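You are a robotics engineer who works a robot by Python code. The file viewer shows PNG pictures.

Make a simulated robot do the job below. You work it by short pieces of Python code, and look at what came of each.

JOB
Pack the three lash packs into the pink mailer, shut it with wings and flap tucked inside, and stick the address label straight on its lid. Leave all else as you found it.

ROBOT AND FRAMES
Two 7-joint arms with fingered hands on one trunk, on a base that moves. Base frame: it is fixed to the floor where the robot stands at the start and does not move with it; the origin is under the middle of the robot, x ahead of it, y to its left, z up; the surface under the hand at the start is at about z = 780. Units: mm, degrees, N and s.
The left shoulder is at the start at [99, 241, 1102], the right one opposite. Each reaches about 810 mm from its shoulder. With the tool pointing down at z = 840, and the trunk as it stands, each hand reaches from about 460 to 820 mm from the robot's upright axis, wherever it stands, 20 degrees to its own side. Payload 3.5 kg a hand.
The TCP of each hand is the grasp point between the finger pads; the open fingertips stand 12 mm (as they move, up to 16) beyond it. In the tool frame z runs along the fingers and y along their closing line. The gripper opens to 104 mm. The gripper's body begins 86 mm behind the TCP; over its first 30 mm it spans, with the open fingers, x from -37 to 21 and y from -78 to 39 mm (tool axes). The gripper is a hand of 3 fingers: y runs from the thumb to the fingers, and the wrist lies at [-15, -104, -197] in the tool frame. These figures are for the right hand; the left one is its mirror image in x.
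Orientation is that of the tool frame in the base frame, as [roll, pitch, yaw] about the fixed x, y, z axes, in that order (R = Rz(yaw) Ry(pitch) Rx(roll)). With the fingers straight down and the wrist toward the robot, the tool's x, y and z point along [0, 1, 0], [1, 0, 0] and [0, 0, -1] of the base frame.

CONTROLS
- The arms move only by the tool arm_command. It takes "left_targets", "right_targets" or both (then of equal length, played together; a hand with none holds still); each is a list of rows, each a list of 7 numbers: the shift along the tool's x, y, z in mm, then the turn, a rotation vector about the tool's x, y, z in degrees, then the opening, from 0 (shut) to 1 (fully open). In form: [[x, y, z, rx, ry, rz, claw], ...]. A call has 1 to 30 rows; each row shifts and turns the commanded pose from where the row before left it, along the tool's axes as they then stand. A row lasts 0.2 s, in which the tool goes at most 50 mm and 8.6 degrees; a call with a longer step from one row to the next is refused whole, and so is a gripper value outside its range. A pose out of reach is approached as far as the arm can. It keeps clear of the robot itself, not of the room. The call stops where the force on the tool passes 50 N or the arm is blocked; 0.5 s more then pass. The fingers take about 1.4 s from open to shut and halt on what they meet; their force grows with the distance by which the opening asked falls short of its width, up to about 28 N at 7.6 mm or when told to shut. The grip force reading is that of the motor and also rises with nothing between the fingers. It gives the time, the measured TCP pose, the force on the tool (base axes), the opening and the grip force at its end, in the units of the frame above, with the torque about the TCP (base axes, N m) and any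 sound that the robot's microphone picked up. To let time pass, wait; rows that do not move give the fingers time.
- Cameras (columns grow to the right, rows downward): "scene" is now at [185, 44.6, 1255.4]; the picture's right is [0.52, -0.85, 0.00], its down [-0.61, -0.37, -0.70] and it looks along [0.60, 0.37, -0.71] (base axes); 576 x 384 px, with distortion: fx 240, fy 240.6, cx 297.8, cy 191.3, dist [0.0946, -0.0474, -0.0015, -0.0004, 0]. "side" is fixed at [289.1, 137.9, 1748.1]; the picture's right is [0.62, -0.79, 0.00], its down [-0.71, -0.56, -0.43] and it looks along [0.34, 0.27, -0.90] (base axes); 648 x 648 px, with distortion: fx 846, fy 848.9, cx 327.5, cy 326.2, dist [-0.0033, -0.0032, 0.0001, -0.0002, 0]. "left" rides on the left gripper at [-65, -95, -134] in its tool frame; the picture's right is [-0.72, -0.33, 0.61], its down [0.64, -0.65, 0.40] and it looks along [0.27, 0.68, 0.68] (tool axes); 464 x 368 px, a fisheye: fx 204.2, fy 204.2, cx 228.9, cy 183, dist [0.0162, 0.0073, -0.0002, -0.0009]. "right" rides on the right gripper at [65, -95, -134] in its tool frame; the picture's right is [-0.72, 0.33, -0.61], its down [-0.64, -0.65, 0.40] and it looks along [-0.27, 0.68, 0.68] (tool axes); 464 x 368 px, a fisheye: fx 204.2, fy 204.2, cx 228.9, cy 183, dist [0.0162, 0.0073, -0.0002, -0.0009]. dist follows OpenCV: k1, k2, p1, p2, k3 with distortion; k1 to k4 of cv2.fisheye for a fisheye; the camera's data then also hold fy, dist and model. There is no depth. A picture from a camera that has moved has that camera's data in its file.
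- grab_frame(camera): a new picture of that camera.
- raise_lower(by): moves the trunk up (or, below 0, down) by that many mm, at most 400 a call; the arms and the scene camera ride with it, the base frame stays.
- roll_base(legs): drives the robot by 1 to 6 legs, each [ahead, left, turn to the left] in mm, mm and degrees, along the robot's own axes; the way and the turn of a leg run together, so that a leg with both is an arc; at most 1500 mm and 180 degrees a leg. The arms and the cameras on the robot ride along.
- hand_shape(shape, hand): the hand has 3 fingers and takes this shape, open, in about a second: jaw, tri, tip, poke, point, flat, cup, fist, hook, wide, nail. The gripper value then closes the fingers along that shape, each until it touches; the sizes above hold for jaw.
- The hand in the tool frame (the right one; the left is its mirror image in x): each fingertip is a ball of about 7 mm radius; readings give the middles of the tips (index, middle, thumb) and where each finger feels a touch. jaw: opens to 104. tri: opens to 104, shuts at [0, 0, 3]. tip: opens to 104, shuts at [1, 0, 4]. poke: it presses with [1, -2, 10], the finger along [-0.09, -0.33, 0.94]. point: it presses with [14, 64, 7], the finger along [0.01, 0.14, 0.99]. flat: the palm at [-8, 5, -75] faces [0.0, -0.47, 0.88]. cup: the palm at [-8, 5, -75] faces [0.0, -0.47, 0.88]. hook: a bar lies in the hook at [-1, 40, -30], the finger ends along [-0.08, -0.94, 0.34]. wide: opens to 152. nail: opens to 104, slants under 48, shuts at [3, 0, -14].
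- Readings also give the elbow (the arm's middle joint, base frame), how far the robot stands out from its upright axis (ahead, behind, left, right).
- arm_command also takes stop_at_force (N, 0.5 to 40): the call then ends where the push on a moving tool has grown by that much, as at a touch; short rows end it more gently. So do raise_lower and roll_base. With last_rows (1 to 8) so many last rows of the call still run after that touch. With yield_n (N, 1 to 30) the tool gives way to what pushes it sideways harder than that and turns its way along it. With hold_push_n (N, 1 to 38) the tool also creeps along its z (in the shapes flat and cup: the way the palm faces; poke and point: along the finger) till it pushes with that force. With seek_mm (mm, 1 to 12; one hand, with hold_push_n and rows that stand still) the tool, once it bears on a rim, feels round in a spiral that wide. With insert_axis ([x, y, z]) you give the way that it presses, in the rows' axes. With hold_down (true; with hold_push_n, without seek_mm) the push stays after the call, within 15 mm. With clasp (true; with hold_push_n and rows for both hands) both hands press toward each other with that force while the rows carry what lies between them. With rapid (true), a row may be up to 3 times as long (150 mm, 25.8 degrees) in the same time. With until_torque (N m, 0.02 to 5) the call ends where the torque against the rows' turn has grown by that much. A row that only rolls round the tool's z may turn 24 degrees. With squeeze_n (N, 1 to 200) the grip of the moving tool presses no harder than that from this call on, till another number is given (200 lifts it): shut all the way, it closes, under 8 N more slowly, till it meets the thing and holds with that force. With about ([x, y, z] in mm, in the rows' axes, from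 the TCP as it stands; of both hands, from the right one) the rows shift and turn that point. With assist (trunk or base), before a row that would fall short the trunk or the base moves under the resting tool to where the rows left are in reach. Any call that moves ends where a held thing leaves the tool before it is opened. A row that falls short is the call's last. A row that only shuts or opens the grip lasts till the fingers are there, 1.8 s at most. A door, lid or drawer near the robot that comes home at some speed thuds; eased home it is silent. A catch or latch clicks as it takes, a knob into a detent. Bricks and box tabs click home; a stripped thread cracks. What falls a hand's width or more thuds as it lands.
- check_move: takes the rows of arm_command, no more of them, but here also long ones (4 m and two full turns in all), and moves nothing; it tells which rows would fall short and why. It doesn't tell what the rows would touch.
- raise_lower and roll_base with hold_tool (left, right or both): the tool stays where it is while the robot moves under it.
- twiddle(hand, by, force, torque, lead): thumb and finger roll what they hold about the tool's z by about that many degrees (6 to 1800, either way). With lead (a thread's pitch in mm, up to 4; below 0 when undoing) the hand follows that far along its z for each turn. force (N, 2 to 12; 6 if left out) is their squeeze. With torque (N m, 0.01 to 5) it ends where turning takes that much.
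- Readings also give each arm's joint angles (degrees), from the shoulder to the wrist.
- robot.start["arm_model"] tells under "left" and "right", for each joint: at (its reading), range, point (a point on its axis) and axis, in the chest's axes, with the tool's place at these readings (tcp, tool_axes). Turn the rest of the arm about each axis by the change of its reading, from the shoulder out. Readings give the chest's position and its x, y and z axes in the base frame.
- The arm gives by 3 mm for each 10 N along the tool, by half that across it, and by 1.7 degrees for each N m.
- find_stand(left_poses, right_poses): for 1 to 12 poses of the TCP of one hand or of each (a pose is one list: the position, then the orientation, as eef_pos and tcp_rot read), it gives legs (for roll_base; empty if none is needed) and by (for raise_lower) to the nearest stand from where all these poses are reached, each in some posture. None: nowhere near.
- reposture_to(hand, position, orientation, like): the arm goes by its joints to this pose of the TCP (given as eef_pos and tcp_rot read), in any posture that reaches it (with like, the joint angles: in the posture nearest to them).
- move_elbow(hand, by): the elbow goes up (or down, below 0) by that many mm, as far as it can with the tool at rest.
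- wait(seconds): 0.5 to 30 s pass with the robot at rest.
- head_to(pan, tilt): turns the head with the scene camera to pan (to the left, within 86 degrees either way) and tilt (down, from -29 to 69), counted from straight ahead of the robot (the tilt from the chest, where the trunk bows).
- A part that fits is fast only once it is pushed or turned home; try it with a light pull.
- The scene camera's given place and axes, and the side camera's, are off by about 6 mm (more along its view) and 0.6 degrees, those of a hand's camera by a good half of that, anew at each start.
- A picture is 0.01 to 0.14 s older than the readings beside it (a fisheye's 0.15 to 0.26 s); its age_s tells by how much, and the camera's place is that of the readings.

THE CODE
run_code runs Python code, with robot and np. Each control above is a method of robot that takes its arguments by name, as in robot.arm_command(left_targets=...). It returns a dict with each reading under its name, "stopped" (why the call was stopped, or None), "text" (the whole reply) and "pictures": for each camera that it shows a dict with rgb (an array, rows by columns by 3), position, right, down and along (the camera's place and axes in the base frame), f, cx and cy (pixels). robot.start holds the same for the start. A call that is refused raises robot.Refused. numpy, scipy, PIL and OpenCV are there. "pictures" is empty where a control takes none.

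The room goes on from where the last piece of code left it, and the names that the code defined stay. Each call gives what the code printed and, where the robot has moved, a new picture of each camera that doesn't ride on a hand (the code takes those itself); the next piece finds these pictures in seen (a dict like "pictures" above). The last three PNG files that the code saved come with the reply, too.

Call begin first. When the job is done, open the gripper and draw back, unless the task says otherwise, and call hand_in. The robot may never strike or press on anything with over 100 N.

Request:
begin()

```text
The code runs in /workdir/runs/start0.
time: 0.0
left_eef_pos: [374.5, 450.0, 980.1]
left_tcp_rot: [180.0, 0.0, 90.0]
left_wrist_force: [0.4, 0.1, -0.1]
left_wrist_torque: [0.03, -0.01, 0.01]
left_finger_gap: 103.6
left_grip_force: 0.1
left_shape: jaw
left_fingertips: [[-6.3, 57.8, 2.7], [11.0, 59.1, 3.6], [-0.5, -59.3, 2.2]]
left_joint angles: [-1.0, 60.7, 54.7, 131.3, 76.4, -101.9, 16.4]
left_elbow: [85.9, 515.7, 975.3]
right_eef_pos: [460.9, 78.5, 1045.0]
right_tcp_rot: [180.0, 0.0, 90.0]
right_wrist_force: [0.3, -0.4, 0.3]
right_wrist_torque: [0.0, 0.01, 0.0]
right_finger_gap: 103.6
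right_grip_force: 0.0
right_shape: jaw
right_fingertips: [[5.8, 57.7, 2.9], [-11.2, 58.5, 4.8], [-0.5, -58.6, 2.5]]
right_joint angles: [112.9, -2.0, -72.5, 98.6, -115.5, 110.4, -88.3]
right_elbow: [391.1, -203.9, 1160.8]
trunk travel left (down, up): [-200.0, 554.0]
robot x, y, heading: [-1.5, 1.3, -0.1]
stands out: [537.0, 240.0, 582.0, 298.0]
chest position: [79.9, -0.3, 1107.2]
chest axes: [[0.9752, 0.0, -0.2213], [0.0, 1.0, 0.0], [0.2213, 0.0, 0.9752]]
head pan, tilt: [31.6, 45.5]
at 0 s; pictures: scene, side
```

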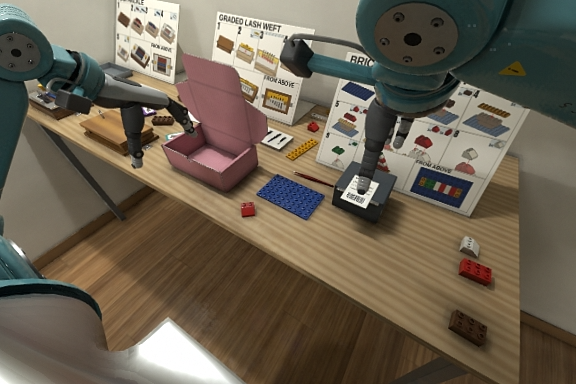

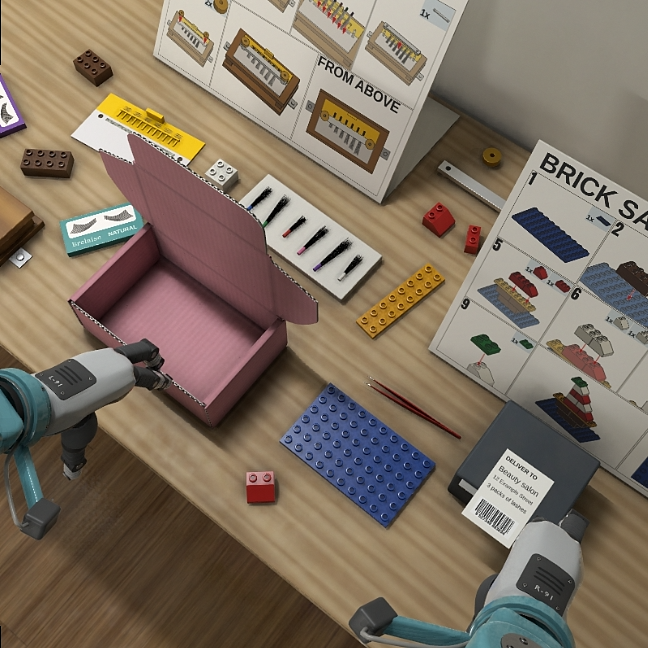

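```python
from PIL import Image
import cv2, json
print(robot.start.keys())
for k,v in robot.start.items():
    if k not in ('pictures','text'): print(k, v)
for c,p in robot.start['pictures'].items():
    print(c, {k:v for k,v in p.items() if k!='rgb'})
def save(name, rgb, s=2, box=None):
    im=Image.fromarray(np.asarray(rgb).astype(np.uint8))
    if box: im=im.crop(box)
    im=im.resize((int(im.width*s),int(im.height*s)),Image.LANCZOS)
    im.save(name)
L=robot.grab_frame(camera='left'); R=robot.grab_frame(camera='right')
print(L.keys()); print(L['text'])
save('l.png',L['pictures']['left']['rgb']);save('r.png',R['pictures']['right']['rgb'])
save('s.png',robot.start['pictures']['scene']['rgb'],2.5)
```

```text
dict_keys(['stopped', 'text', 'time', 'left_eef_pos', 'left_tcp_rot', 'left_wrist_force', 'left_wrist_torque', 'left_finger_gap', 'left_grip_force', 'left_shape', 'left_fingertips', 'left_joint angles', 'left_elbow', 'right_eef_pos', 'right_tcp_rot', 'right_wrist_force', 'right_wrist_torque', 'right_finger_gap', 'right_grip_force', 'right_shape', 'right_fingertips', 'right_joint angles', 'right_elbow', 'trunk travel left (down, up)', 'robot x, y, heading', 'stands out', 'chest position', 'chest axes', 'head pan, tilt', 'pictures', 'arm_model'])
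stopped None
time 0.0
left_eef_pos [374.5, 450.0, 980.1]
left_tcp_rot [180.0, 0.0, 90.0]
left_wrist_force [0.4, 0.1, -0.1]
left_wrist_torque [0.03, -0.01, 0.01]
left_finger_gap 103.6
left_grip_force 0.1
left_shape jaw
left_fingertips [[-6.3, 57.8, 2.7], [11.0, 59.1, 3.6], [-0.5, -59.3, 2.2]]
left_joint angles [-1.0, 60.7, 54.7, 131.3, 76.4, -101.9, 16.4]
left_elbow [85.9, 515.7, 975.3]
right_eef_pos [460.9, 78.5, 1045.0]
right_tcp_rot [180.0, 0.0, 90.0]
right_wrist_force [0.3, -0.4, 0.3]
right_wrist_torque [0.0, 0.01, 0.0]
right_finger_gap 103.6
right_grip_force 0.0
right_shape jaw
right_fingertips [[5.8, 57.7, 2.9], [-11.2, 58.5, 4.8], [-0.5, -58.6, 2.5]]
right_joint angles [112.9, -2.0, -72.5, 98.6, -115.5, 110.4, -88.3]
right_elbow [391.1, -203.9, 1160.8]
trunk travel left (down, up) [-200.0, 554.0]
robot x, y, heading [-1.5, 1.3, -0.1]
stands out [537.0, 240.0, 582.0, 298.0]
chest position [79.9, -0.3, 1107.2]
chest axes [[0.9752, 0.0, -0.2213], [0.0, 1.0, 0.0], [0.2213, 0.0, 0.9752]]
head pan, tilt [31.6, 45.5]
arm_model {'left': {'at': [-0.99, 60.68, 54.71, 131.32, 76.39, -101.91, 16.37], 'range': [[-66.0, 170.0], [-23.0, 147.0], [-147.0, 147.0], [2.0, 144.0], [-164.0, 164.0], [-115.0, 115.0], [-172.0, 172.0]], 'point': [[20.0, 173.5, 0.0], [20.0, 240.5, 0.0], [19.2, 319.4, -44.3], [34.4, 515.0, -127.5], [85.4, 516.8, -49.0], [170.3, 464.7, 111.9], [212.3, 464.6, 76.4]], 'axis': [[0.0, -1.0, 0.0], [0.9999, 0.0, -0.0172], [0.0084, -0.8719, 0.4896], [0.8074, -0.2829, -0.5177], [-0.4486, 0.2755, -0.8502], [-0.1824, -0.9595, -0.2146], [-0.7634, 0.0007, 0.6459]], 'slides': [False, False, False, False, False, False, False], 'tcp': [315.8, 449.4, -57.4], 'tool_axes': [[0.0004, 1.0, -0.0005], [0.9753, -0.0003, 0.221], [0.221, -0.0006, -0.9753]]}, 'right': {'at': [112.92, -1.95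, -72.45, 98.62, -115.52, 110.38, -88.3], 'range': [[-66.0, 170.0], [-23.0, 147.0], [-147.0, 147.0], [2.0, 144.0], [-164.0, 164.0], [-115.0, 115.0], [-172.0, 172.0]], 'point': [[20.0, -173.5, 0.0], [20.0, -240.5, 0.0], [103.3, -237.4, 35.2], [293.4, -202.9, 125.0], [293.6, -114.3, 155.4], [240.0, 63.1, 193.9], [281.9, 63.1, 158.4]], 'axis': [[0.0, -1.0, 0.0], [0.3895, 0.0, -0.921], [0.9205, 0.0341, 0.3893], [-0.3619, -0.3013, 0.8822], [-0.2836, 0.9371, 0.2037], [-0.6454, -0.0294, -0.7633], [0.7636, -0.0002, -0.6457]], 'slides': [False, False, False, False, False, False, False], 'tcp': [385.5, 78.1, 24.7], 'tool_axes': [[0.0004, 1.0, 0.0001], [0.9752, -0.0004, 0.2212], [0.2212, 0.0, -0.9752]]}}
scene {'position': array([ 185. ,   44.6, 1255.4]), 'right': array([ 0.5239, -0.8518,  0.    ]), 'down': array([-0.6078, -0.3738, -0.7007]), 'along': array([ 0.5968,  0.3671, -0.7135]), 'f': 240.0, 'cx': 297.8, 'cy': 191.3, 'fy': 240.6, 'dist': array([ 0.0946, -0.0474, -0.0015, -0.0004,  0.    ]), 'model': 'radial', 'age_s': 0.032}
right {'position': array([ 366.3,  143.8, 1179.3]), 'right': array([ 0.326 , -0.7197,  0.613 ]), 'down': array([-0.6534, -0.6402, -0.404 ]), 'along': array([ 0.6831, -0.2688, -0.679 ]), 'f': 204.2, 'cx': 228.9, 'cy': 183.0, 'fy': 204.2, 'dist': array([ 0.0162,  0.0073, -0.0002, -0.0009]), 'model': 'fisheye', 'age_s': 0.19}
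left {'position': array([ 280.8,  384.3, 1114.3]), 'right': array([-0.3266, -0.7192, -0.6133]), 'down': array([-0.6519,  0.6413, -0.4049]), 'along': array([ 0.6844,  0.2675, -0.6783]), 'f': 204.2, 'cx': 228.9, 'cy': 183.0, 'fy': 204.2, 'dist': array([ 0.0162,  0.0073, -0.0002, -0.0009]), 'model': 'fisheye', 'age_s': 0.182}
side {'position': array([ 289.1,  137.9, 1748.1]), 'right': array([ 0.6155, -0.7881,  0.    ]), 'down': array([-0.7108, -0.5551, -0.432 ]), 'along': array([ 0.3404,  0.2659, -0.9019]), 'f': 846.0, 'cx': 327.5, 'cy': 326.2, 'fy': 848.9, 'dist': array([-0.0033, -0.0032,  0.0001, -0.0002,  0.    ]), 'model': 'radial', 'age_s': 0.031}
dict_keys(['stopped', 'text', 'taken', 'pictures'])
taken
at 0 s; pictures: l.png, r.png, s.png
```

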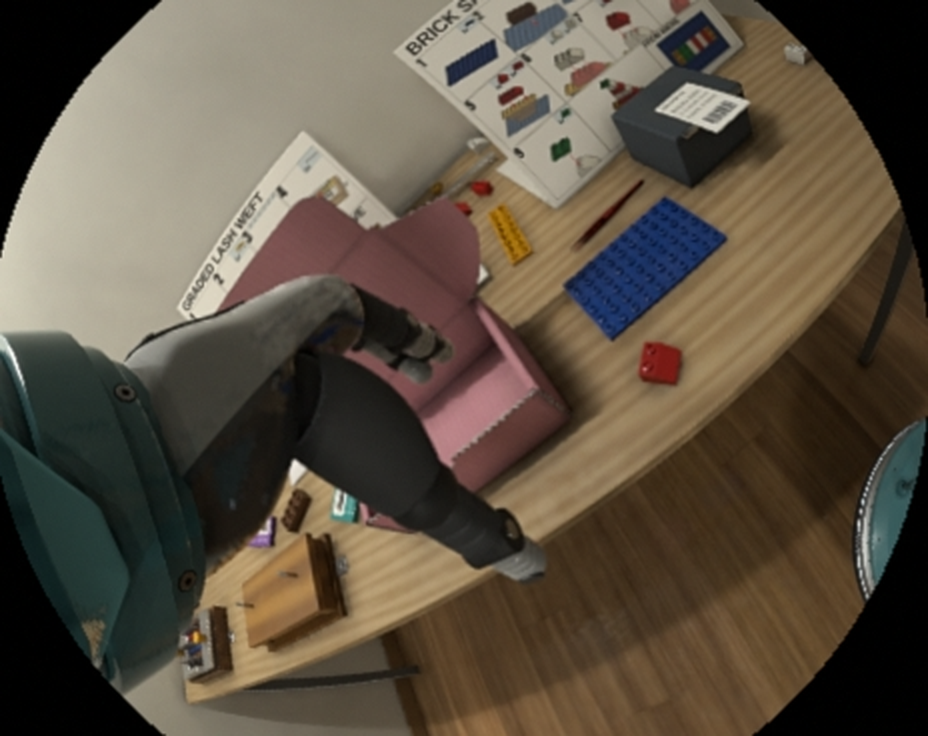

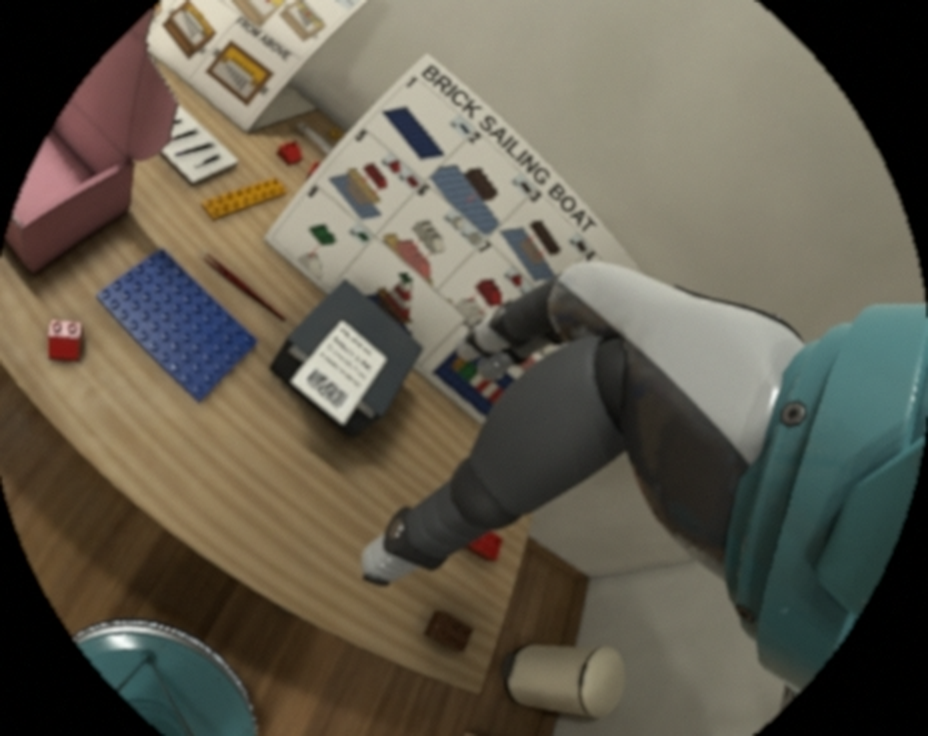

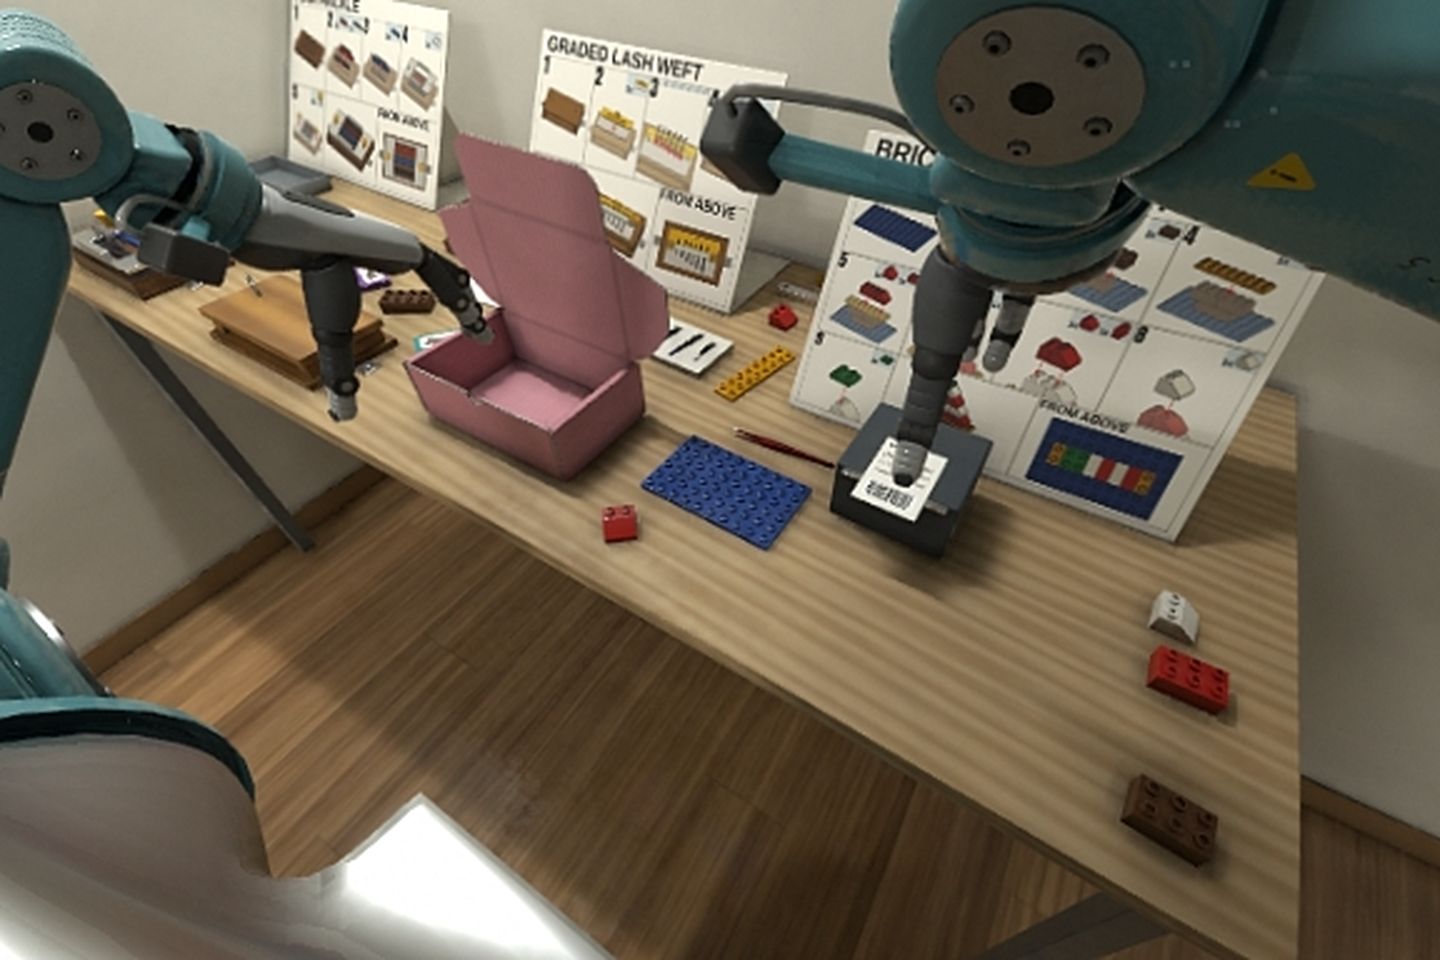

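```python
from scipy.spatial.transform import Rotation as Rot
from PIL import ImageDraw
np.set_printoptions(precision=1,suppress=True,linewidth=160)
def KD(c):
    return np.array([[c['f'],0,c['cx']],[0,c.get('fy',c['f']),c['cy']],[0,0,1.]]), np.array(c['dist'],float)
def camR(c):
    M=np.array([c['right'],c['down'],c['along']],float).T
    u,s,v=np.linalg.svd(M); return u@v
def ray(c,uv):
    K,D=KD(c); p=np.array(uv,float).reshape(1,1,2)
    if c['model']=='fisheye': n=cv2.fisheye.undistortPoints(p,K,D)[0,0]
    else: n=cv2.undistortPointsIter(p,K,D,None,None,(3,100,1e-9))[0,0]
    d=camR(c)@np.array([n[0],n[1],1.]); return d/np.linalg.norm(d)
def onz(c,uv,z):
    d=ray(c,uv); o=np.array(c['position'],float); return o+d*(z-o[2])/d[2]
def proj(c,P):
    P=np.atleast_2d(np.array(P,float)); Q=(P-np.array(c['position']))@camR(c)
    K,D=KD(c)
    if c['model']=='fisheye':
        r=np.hypot(Q[:,0],Q[:,1]); th=np.arctan2(r,Q[:,2]); td=th*(1+D[0]*th**2+D[1]*th**4+D[2]*th**6+D[3]*th**8)
        s=td/np.maximum(r,1e-9)
        return np.stack([K[0,0]*Q[:,0]*s+K[0,2],K[1,1]*Q[:,1]*s+K[1,2]],1)
    return cv2.projectPoints(Q.reshape(-1,1,3),np.zeros(3),np.zeros(3),K,D)[0][:,0]
def tri(obs):
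    A=np.zeros((3,3));b=np.zeros(3)
    for c,uv in obs:
        d=ray(c,uv);M=np.eye(3)-np.outer(d,d);A+=M;b+=M@np.array(c['position'])
    P=np.linalg.solve(A,b)
    res=[np.linalg.norm(np.cross(P-np.array(c['position']),ray(c,uv))) for c,uv in obs]
    return P,np.array(res)
def zoom(name,c,box,s=4,pts=None,step=20):
    im=Image.fromarray(np.asarray(c['rgb']).astype(np.uint8)).crop(box)
    im=im.resize((int(im.width*s),int(im.height*s)),Image.BICUBIC)
    d=ImageDraw.Draw(im)
    if step:
      for u in range((box[0]//step+1)*step,box[2],step):
        x=(u+.5-box[0])*s; d.line([(x,0),(x,8)],fill=(0,255,0)); d.text((x+2,8),str(u),fill=(0,255,0))
      for v in range((box[1]//step+1)*step,box[3],step):
        y=(v+.5-box[1])*s; d.line([(0,y),(8,y)],fill=(0,255,0)); d.text((9,y-4),str(v),fill=(0,255,0))
    if pts is not None:
        for u,v in proj(c,pts):
            x=(u+.5-box[0])*s;y=(v+.5-box[1])*s; d.ellipse([x-2,y-2,x+2,y+2],fill=(0,255,255))
    im.save(name)
def ortho(name,c,z,xr,yr,s=3,step=20,pts=None):
    # top-down view: up = +x, left = +y
    xs=np.arange(xr[1],xr[0],-1/s); ys=np.arange(yr[1],yr[0],-1/s)
    X,Y=np.meshgrid(xs,ys,indexing='ij')
    uv=proj(c,np.stack([X.ravel(),Y.ravel(),np.full(X.size,z)],1)).astype(np.float32)
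    o=cv2.remap(np.asarray(c['rgb']).astype(np.uint8),uv[:,0].reshape(X.shape),uv[:,1].reshape(X.shape),cv2.INTER_CUBIC)
    im=Image.fromarray(o); d=ImageDraw.Draw(im)
    for x in range(int(xr[0]//step+1)*step,int(xr[1]),step):
        r=(xr[1]-x)*s; d.line([(0,r),(8,r)],fill=(0,255,0)); d.text((9,r-4),str(x),fill=(0,255,0))
        for y in range(int(yr[0]//step+1)*step,int(yr[1]),step):
            q=(yr[1]-y)*s; d.point([(q,r),(q+1,r),(q-1,r),(q,r+1),(q,r-1)],fill=(0,255,0))
    for y in range(int(yr[0]//step+1)*step,int(yr[1]),step):
        q=(yr[1]-y)*s; d.line([(q,0),(q,8)],fill=(0,255,0)); d.text((q+2,8),str(y),fill=(0,255,0))
    if pts is not None:
        for p in pts:
            q=(yr[1]-p[1])*s; r=(xr[1]-p[0])*s; d.ellipse([q-2,r-2,q+2,r+2],fill=(0,255,255))
    im.save(name); return o
def grab(c): return robot.grab_frame(camera=c)['pictures'][c]
side0=robot.start['pictures']['side']; scene0=robot.start['pictures']['scene']; left0=L['pictures']['left']; right0=R['pictures']['right']
zoom('a.png',side0,(40,110,340,440),4)
ortho('b.png',side0,780,(330,950),(0,850),1.5,50)
```

```text
at 0 s; pictures: a.png, b.png
```

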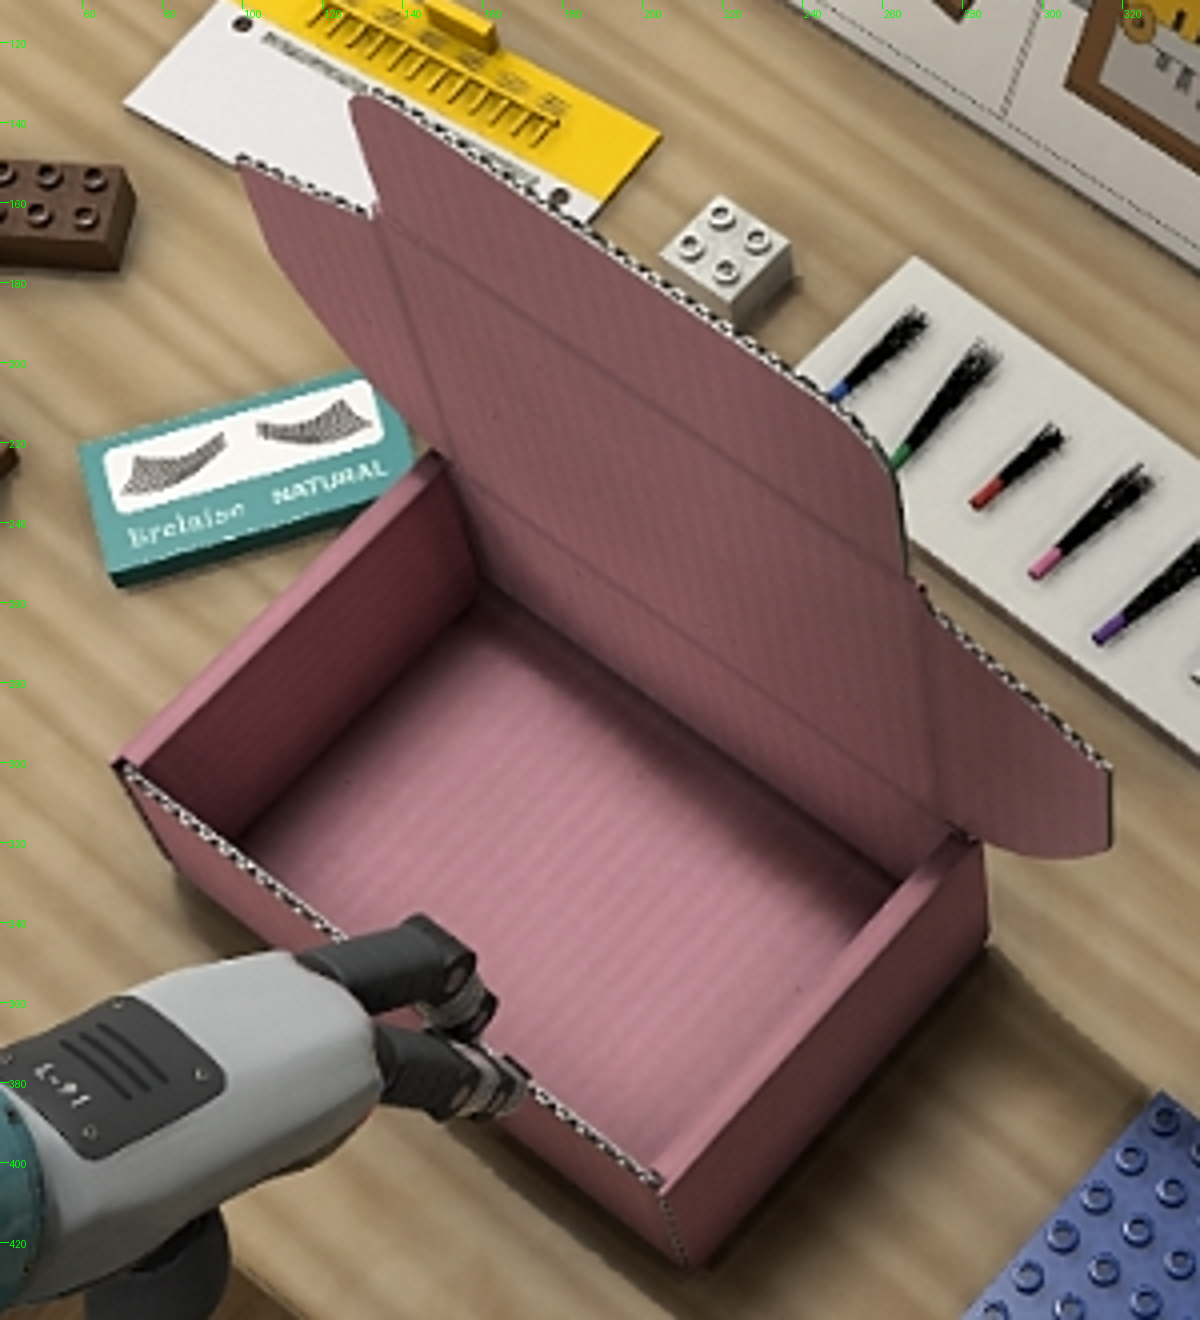

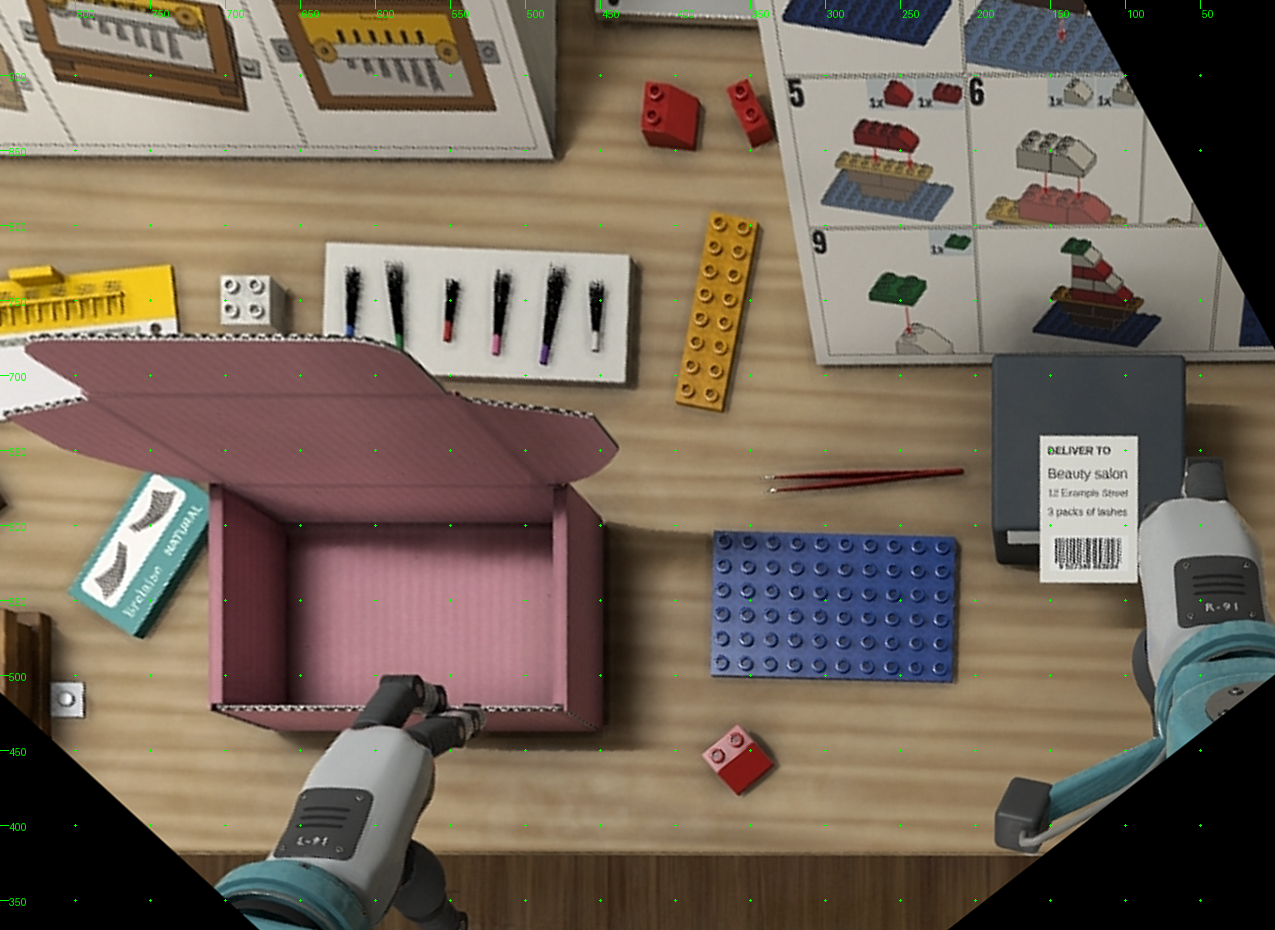

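```python
r=robot.raise_lower(by=300); print(r['text'])
r=robot.head_to(pan=55,tilt=45); print(r['text'])
sc1=grab('scene'); save('s.png',sc1['rgb'],2.5)
l1=grab('left'); save('l.png',l1['rgb'],2.5)
```

```text
time: 4.3
left_eef_pos: [374.3, 449.2, 1278.3]
left_tcp_rot: [-179.9, 0.1, 90.0]
left_wrist_force: [0.1, 0.7, -1.0]
left_wrist_torque: [0.01, 0.0, -0.02]
left_finger_gap: 103.6
left_grip_force: 0.1
left_shape: jaw
left_fingertips: [[-6.3, 57.8, 2.7], [11.0, 59.1, 3.6], [-0.5, -59.3, 2.2]]
left_joint angles: [5.4, 66.3, 29.3, 120.6, 70.2, -95.1, 17.4]
left_elbow: [62.5, 518.7, 1297.6]
right_eef_pos: [460.8, 77.2, 1343.7]
right_tcp_rot: [-179.9, 0.1, 89.9]
right_wrist_force: [-0.1, 0.9, 0.2]
right_wrist_torque: [-0.01, 0.01, -0.04]
right_finger_gap: 103.6
right_grip_force: 0.0
right_shape: jaw
right_fingertips: [[5.8, 57.7, 2.9], [-11.2, 58.5, 4.8], [-0.5, -58.6, 2.5]]
right_joint angles: [112.5, -0.1, -88.6, 84.8, -105.8, 90.1, -95.3]
right_elbow: [308.6, -211.7, 1516.7]
trunk travel left (down, up): [-500.0, 254.0]
robot x, y, heading: [-1.5, 1.3, -0.1]
stands out: [537.0, 240.0, 592.0, 293.0]
chest position: [8.0, 0.7, 1406.4]
chest axes: [[0.9997, 0.0, -0.0225], [0.0, 1.0, 0.0], [0.0225, 0.0, 0.9997]]
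head pan, tilt: [31.6, 45.5]
time: 5.6
left_eef_pos: [374.4, 449.4, 1278.8]
left_tcp_rot: [180.0, 0.0, 90.0]
left_wrist_force: [-0.4, -0.3, -0.8]
left_wrist_torque: [-0.01, -0.02, 0.05]
left_finger_gap: 103.6
left_grip_force: 0.0
left_shape: jaw
left_fingertips: [[-6.3, 57.8, 2.7], [11.0, 59.1, 3.6], [-0.5, -59.3, 2.2]]
left_joint angles: [5.4, 66.4, 29.4, 120.7, 70.2, -95.2, 17.4]
left_elbow: [62.5, 518.7, 1297.6]
right_eef_pos: [459.5, 77.1, 1344.4]
right_tcp_rot: [-179.9, 0.1, 89.9]
right_wrist_force: [0.4, -0.4, -0.1]
right_wrist_torque: [-0.01, 0.03, -0.01]
right_finger_gap: 103.6
right_grip_force: 0.1
right_shape: jaw
right_fingertips: [[5.8, 57.7, 2.9], [-11.2, 58.5, 4.8], [-0.5, -58.6, 2.5]]
right_joint angles: [112.6, -0.1, -88.6, 84.7, -105.8, 90.1, -95.4]
right_elbow: [308.6, -211.7, 1516.7]
trunk travel left (down, up): [-500.0, 254.0]
robot x, y, heading: [-1.5, 1.3, -0.1]
stands out: [537.0, 240.0, 592.0, 293.0]
chest position: [8.1, 0.7, 1406.5]
chest axes: [[0.9997, 0.0, -0.0226], [0.0, 1.0, 0.0], [0.0226, 0.0, 0.9997]]
head pan, tilt: [55.1, 44.9]
at 6 s; pictures: scene, side, s.png, l.png
```

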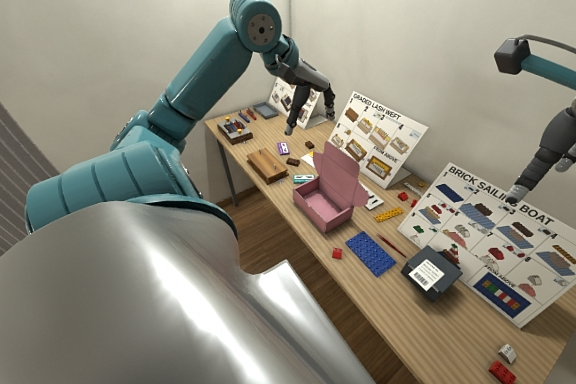

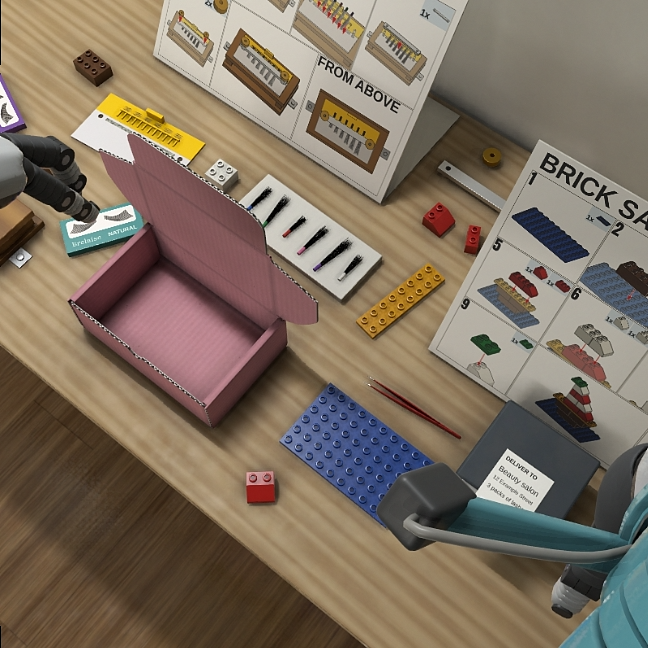

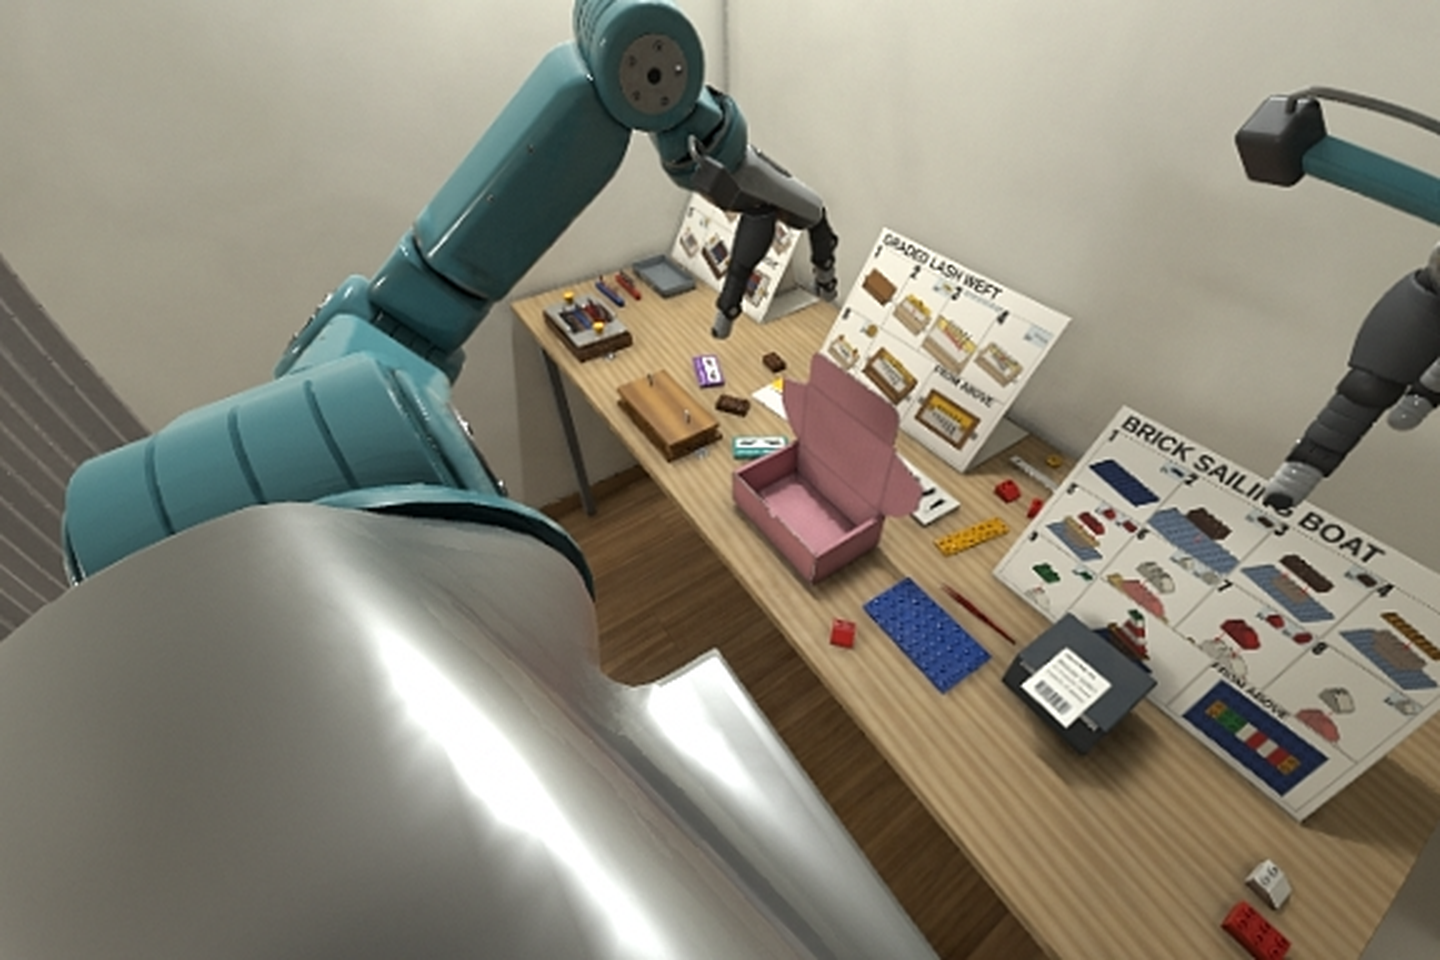

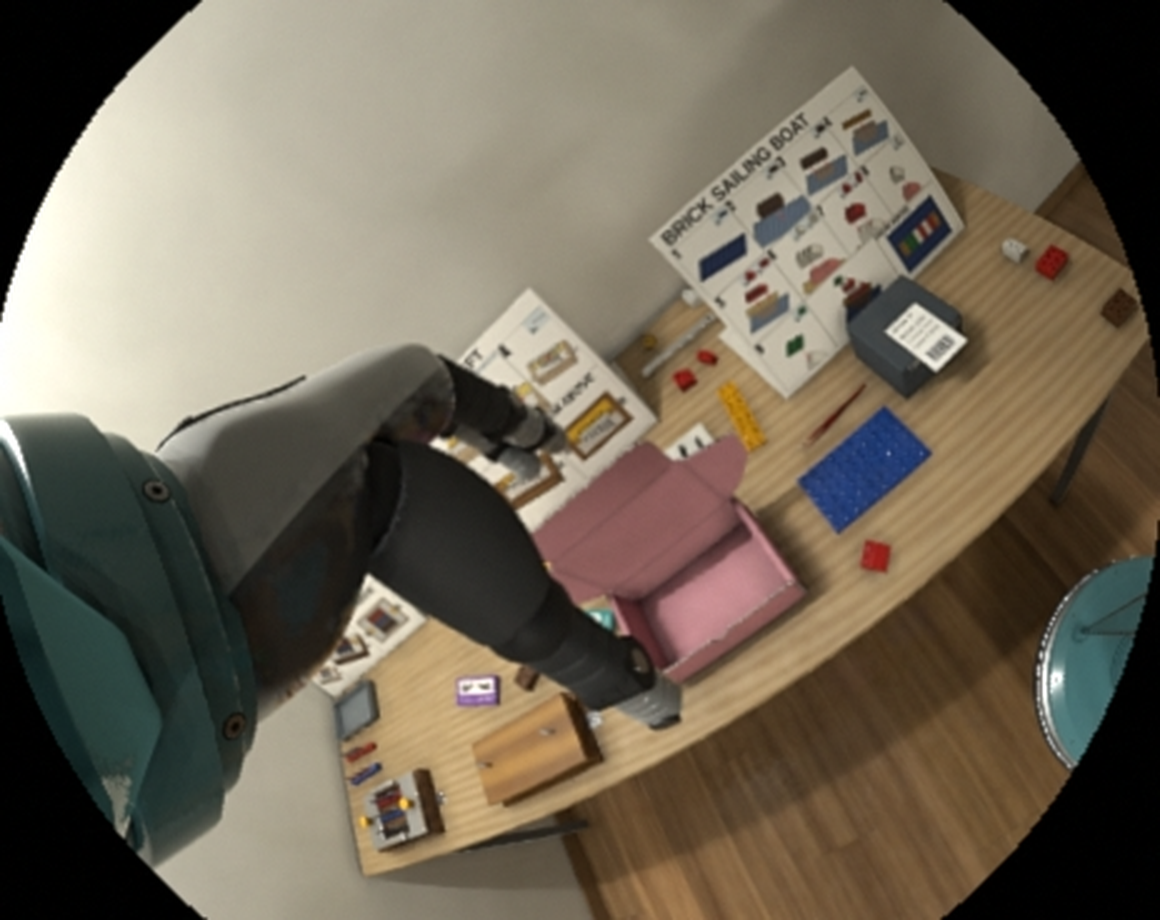

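```python
r=robot.head_to(pan=86,tilt=30)
sc2=grab('scene'); save('s.png',sc2['rgb'],2)
r=robot.head_to(pan=0,tilt=60)
sc3=grab('scene'); save('s2.png',sc3['rgb'],2)
r1=grab('right'); save('r.png',r1['rgb'],2.5)
print(onz(sc1,(708/2.5,370/2.5),795))
```

```text
[ 635.8 1021.   795. ]
at 9 s; pictures: scene, side, s.png, s2.png, r.png
```

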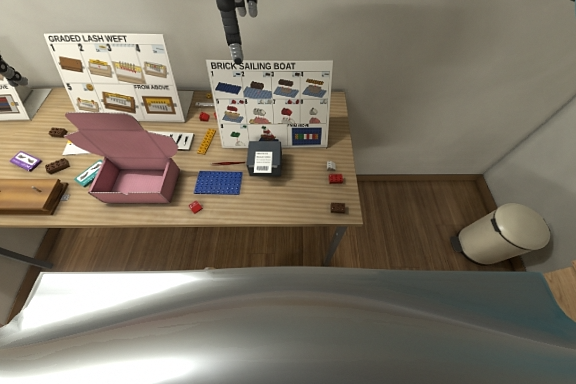

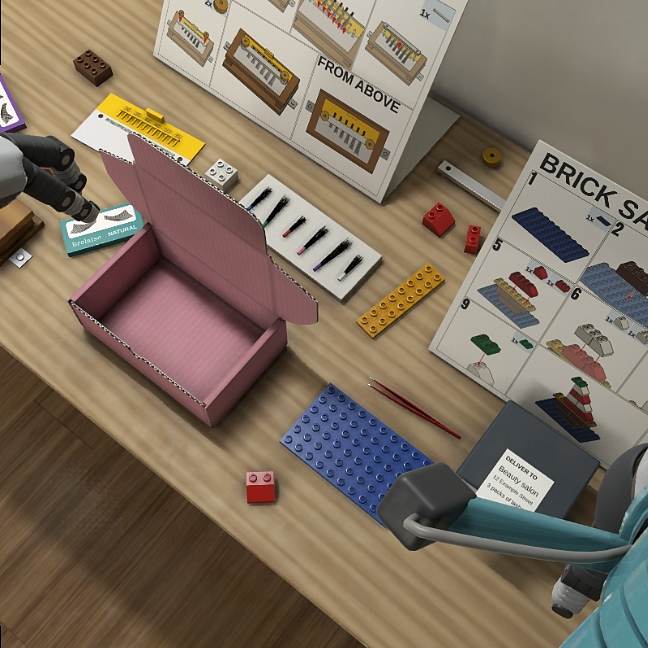

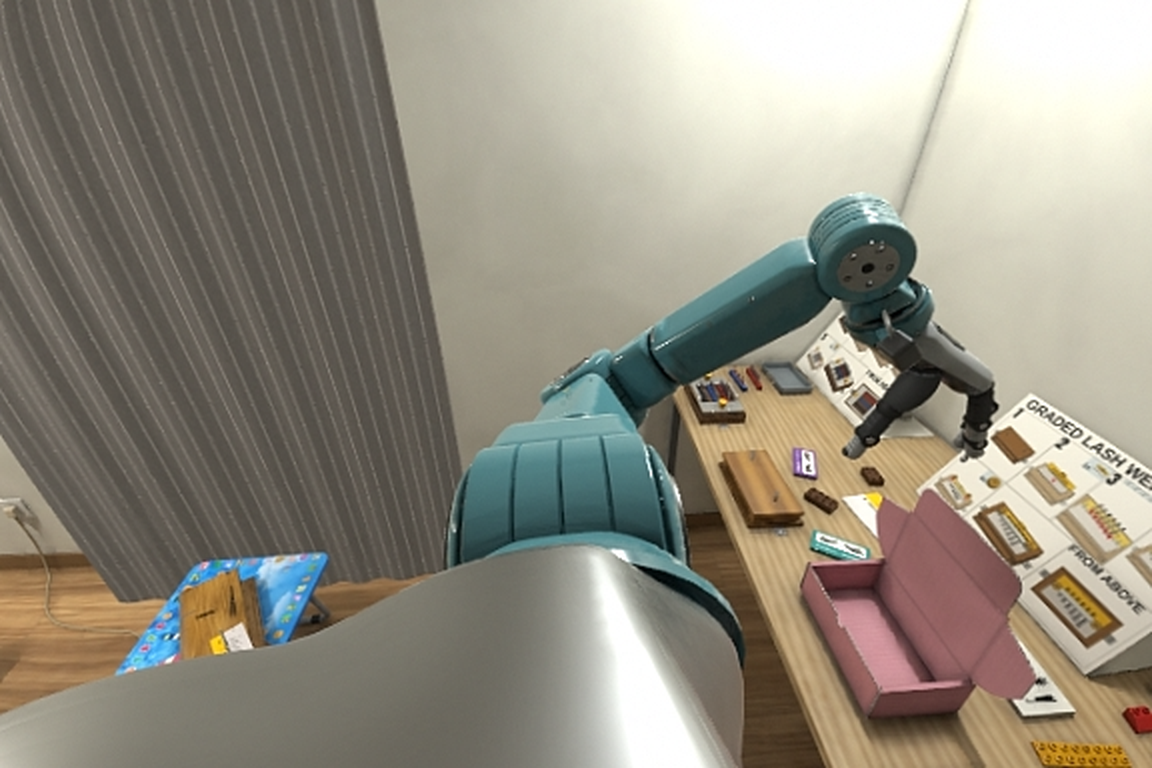

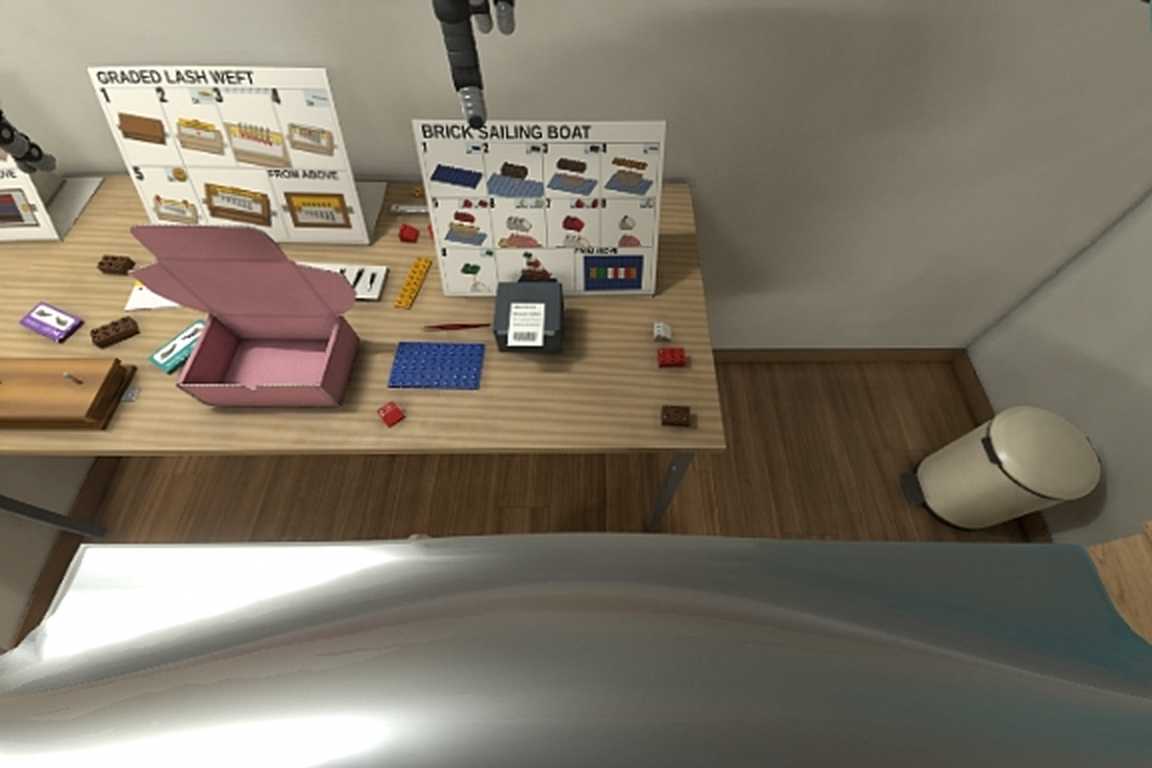

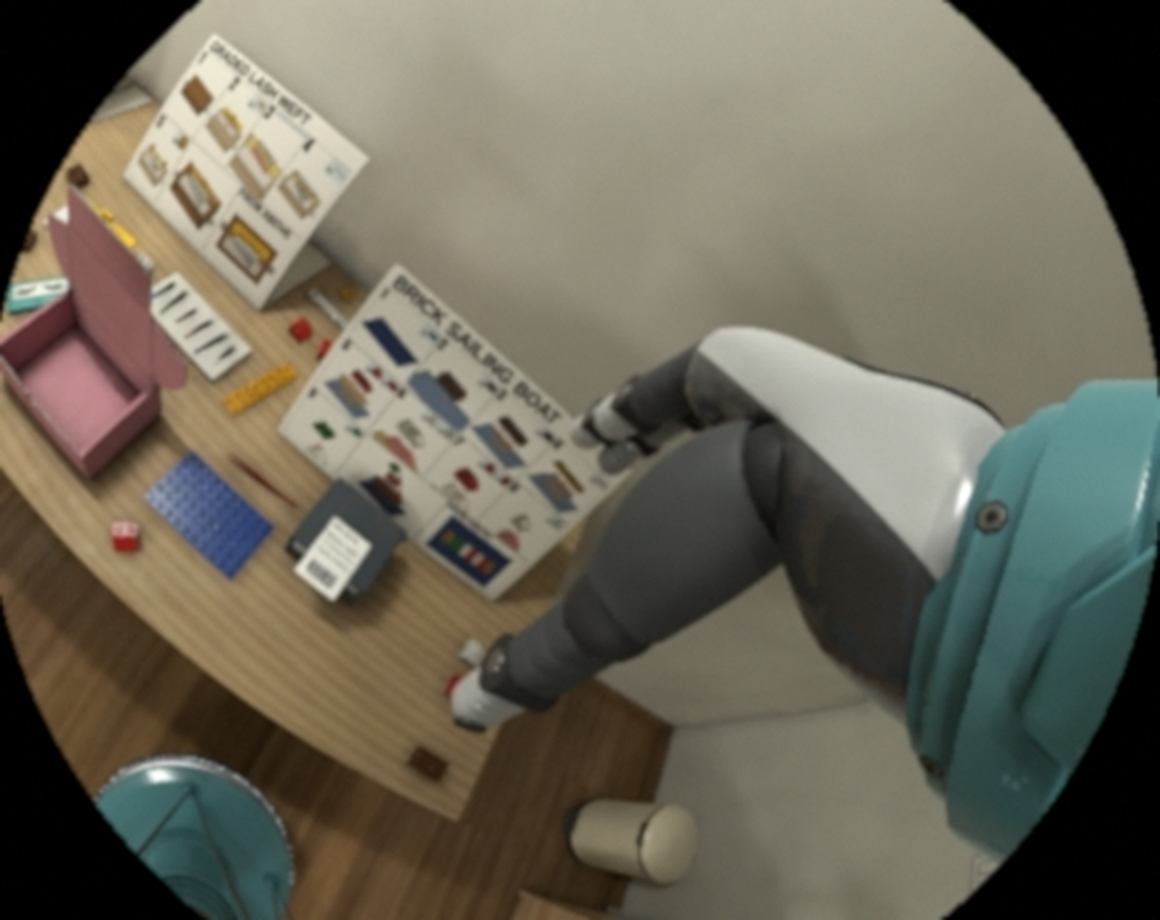

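```python
print('wall',onz(sc2,(705/2,528/2),0), onz(sc2,(40/2,570/2),0))
print('curtain',onz(sc2,(380/2,580/2),30))
for z in (250,300,400): print('low table',z,onz(sc2,(328/2,553/2),z),onz(sc2,(195/2,562/2),z),onz(sc2,(118/2,670/2),z),onz(sc2,(288/2,640/2),z))
print('leg',onz(sc2,(322/2,618/2),0))
print('wall R', onz(sc3,(965/2,360/2),0))
r=robot.head_to(pan=-86,tilt=30)
sc4=grab('scene'); save('s.png',sc4['rgb'],2)
r=robot.head_to(pan=86,tilt=10)
sc5=grab('scene'); save('s2.png',sc5['rgb'],2)
zoom('a.png',sc2,(40,250,200,350),7)
```

```text
wall [ 605.7 1555.2    0. ] [-2008.1  1548.6     0. ]
curtain [-685.6 1374.9   30. ]
low table 250 [-791.2 1319.6  250. ] [-1204.1  1320.9   250. ] [-1189.3   961.7   250. ] [-777.2 1015.5  250. ]
low table 300 [-760.6 1273.7  300. ] [-1158.  1275.   300.] [-1143.7   929.3   300. ] [-747.1  981.   300. ]
low table 400 [-699.3 1182.   400. ] [-1065.8  1183.2   400. ] [-1052.6   864.4   400. ] [-686.8  912.1  400. ]
leg [-849.4 1259.8    0. ]
wall R [ 1071.3 -1353.8     0. ]
at 14 s; pictures: scene, side, s.png, s2.png, a.png
```

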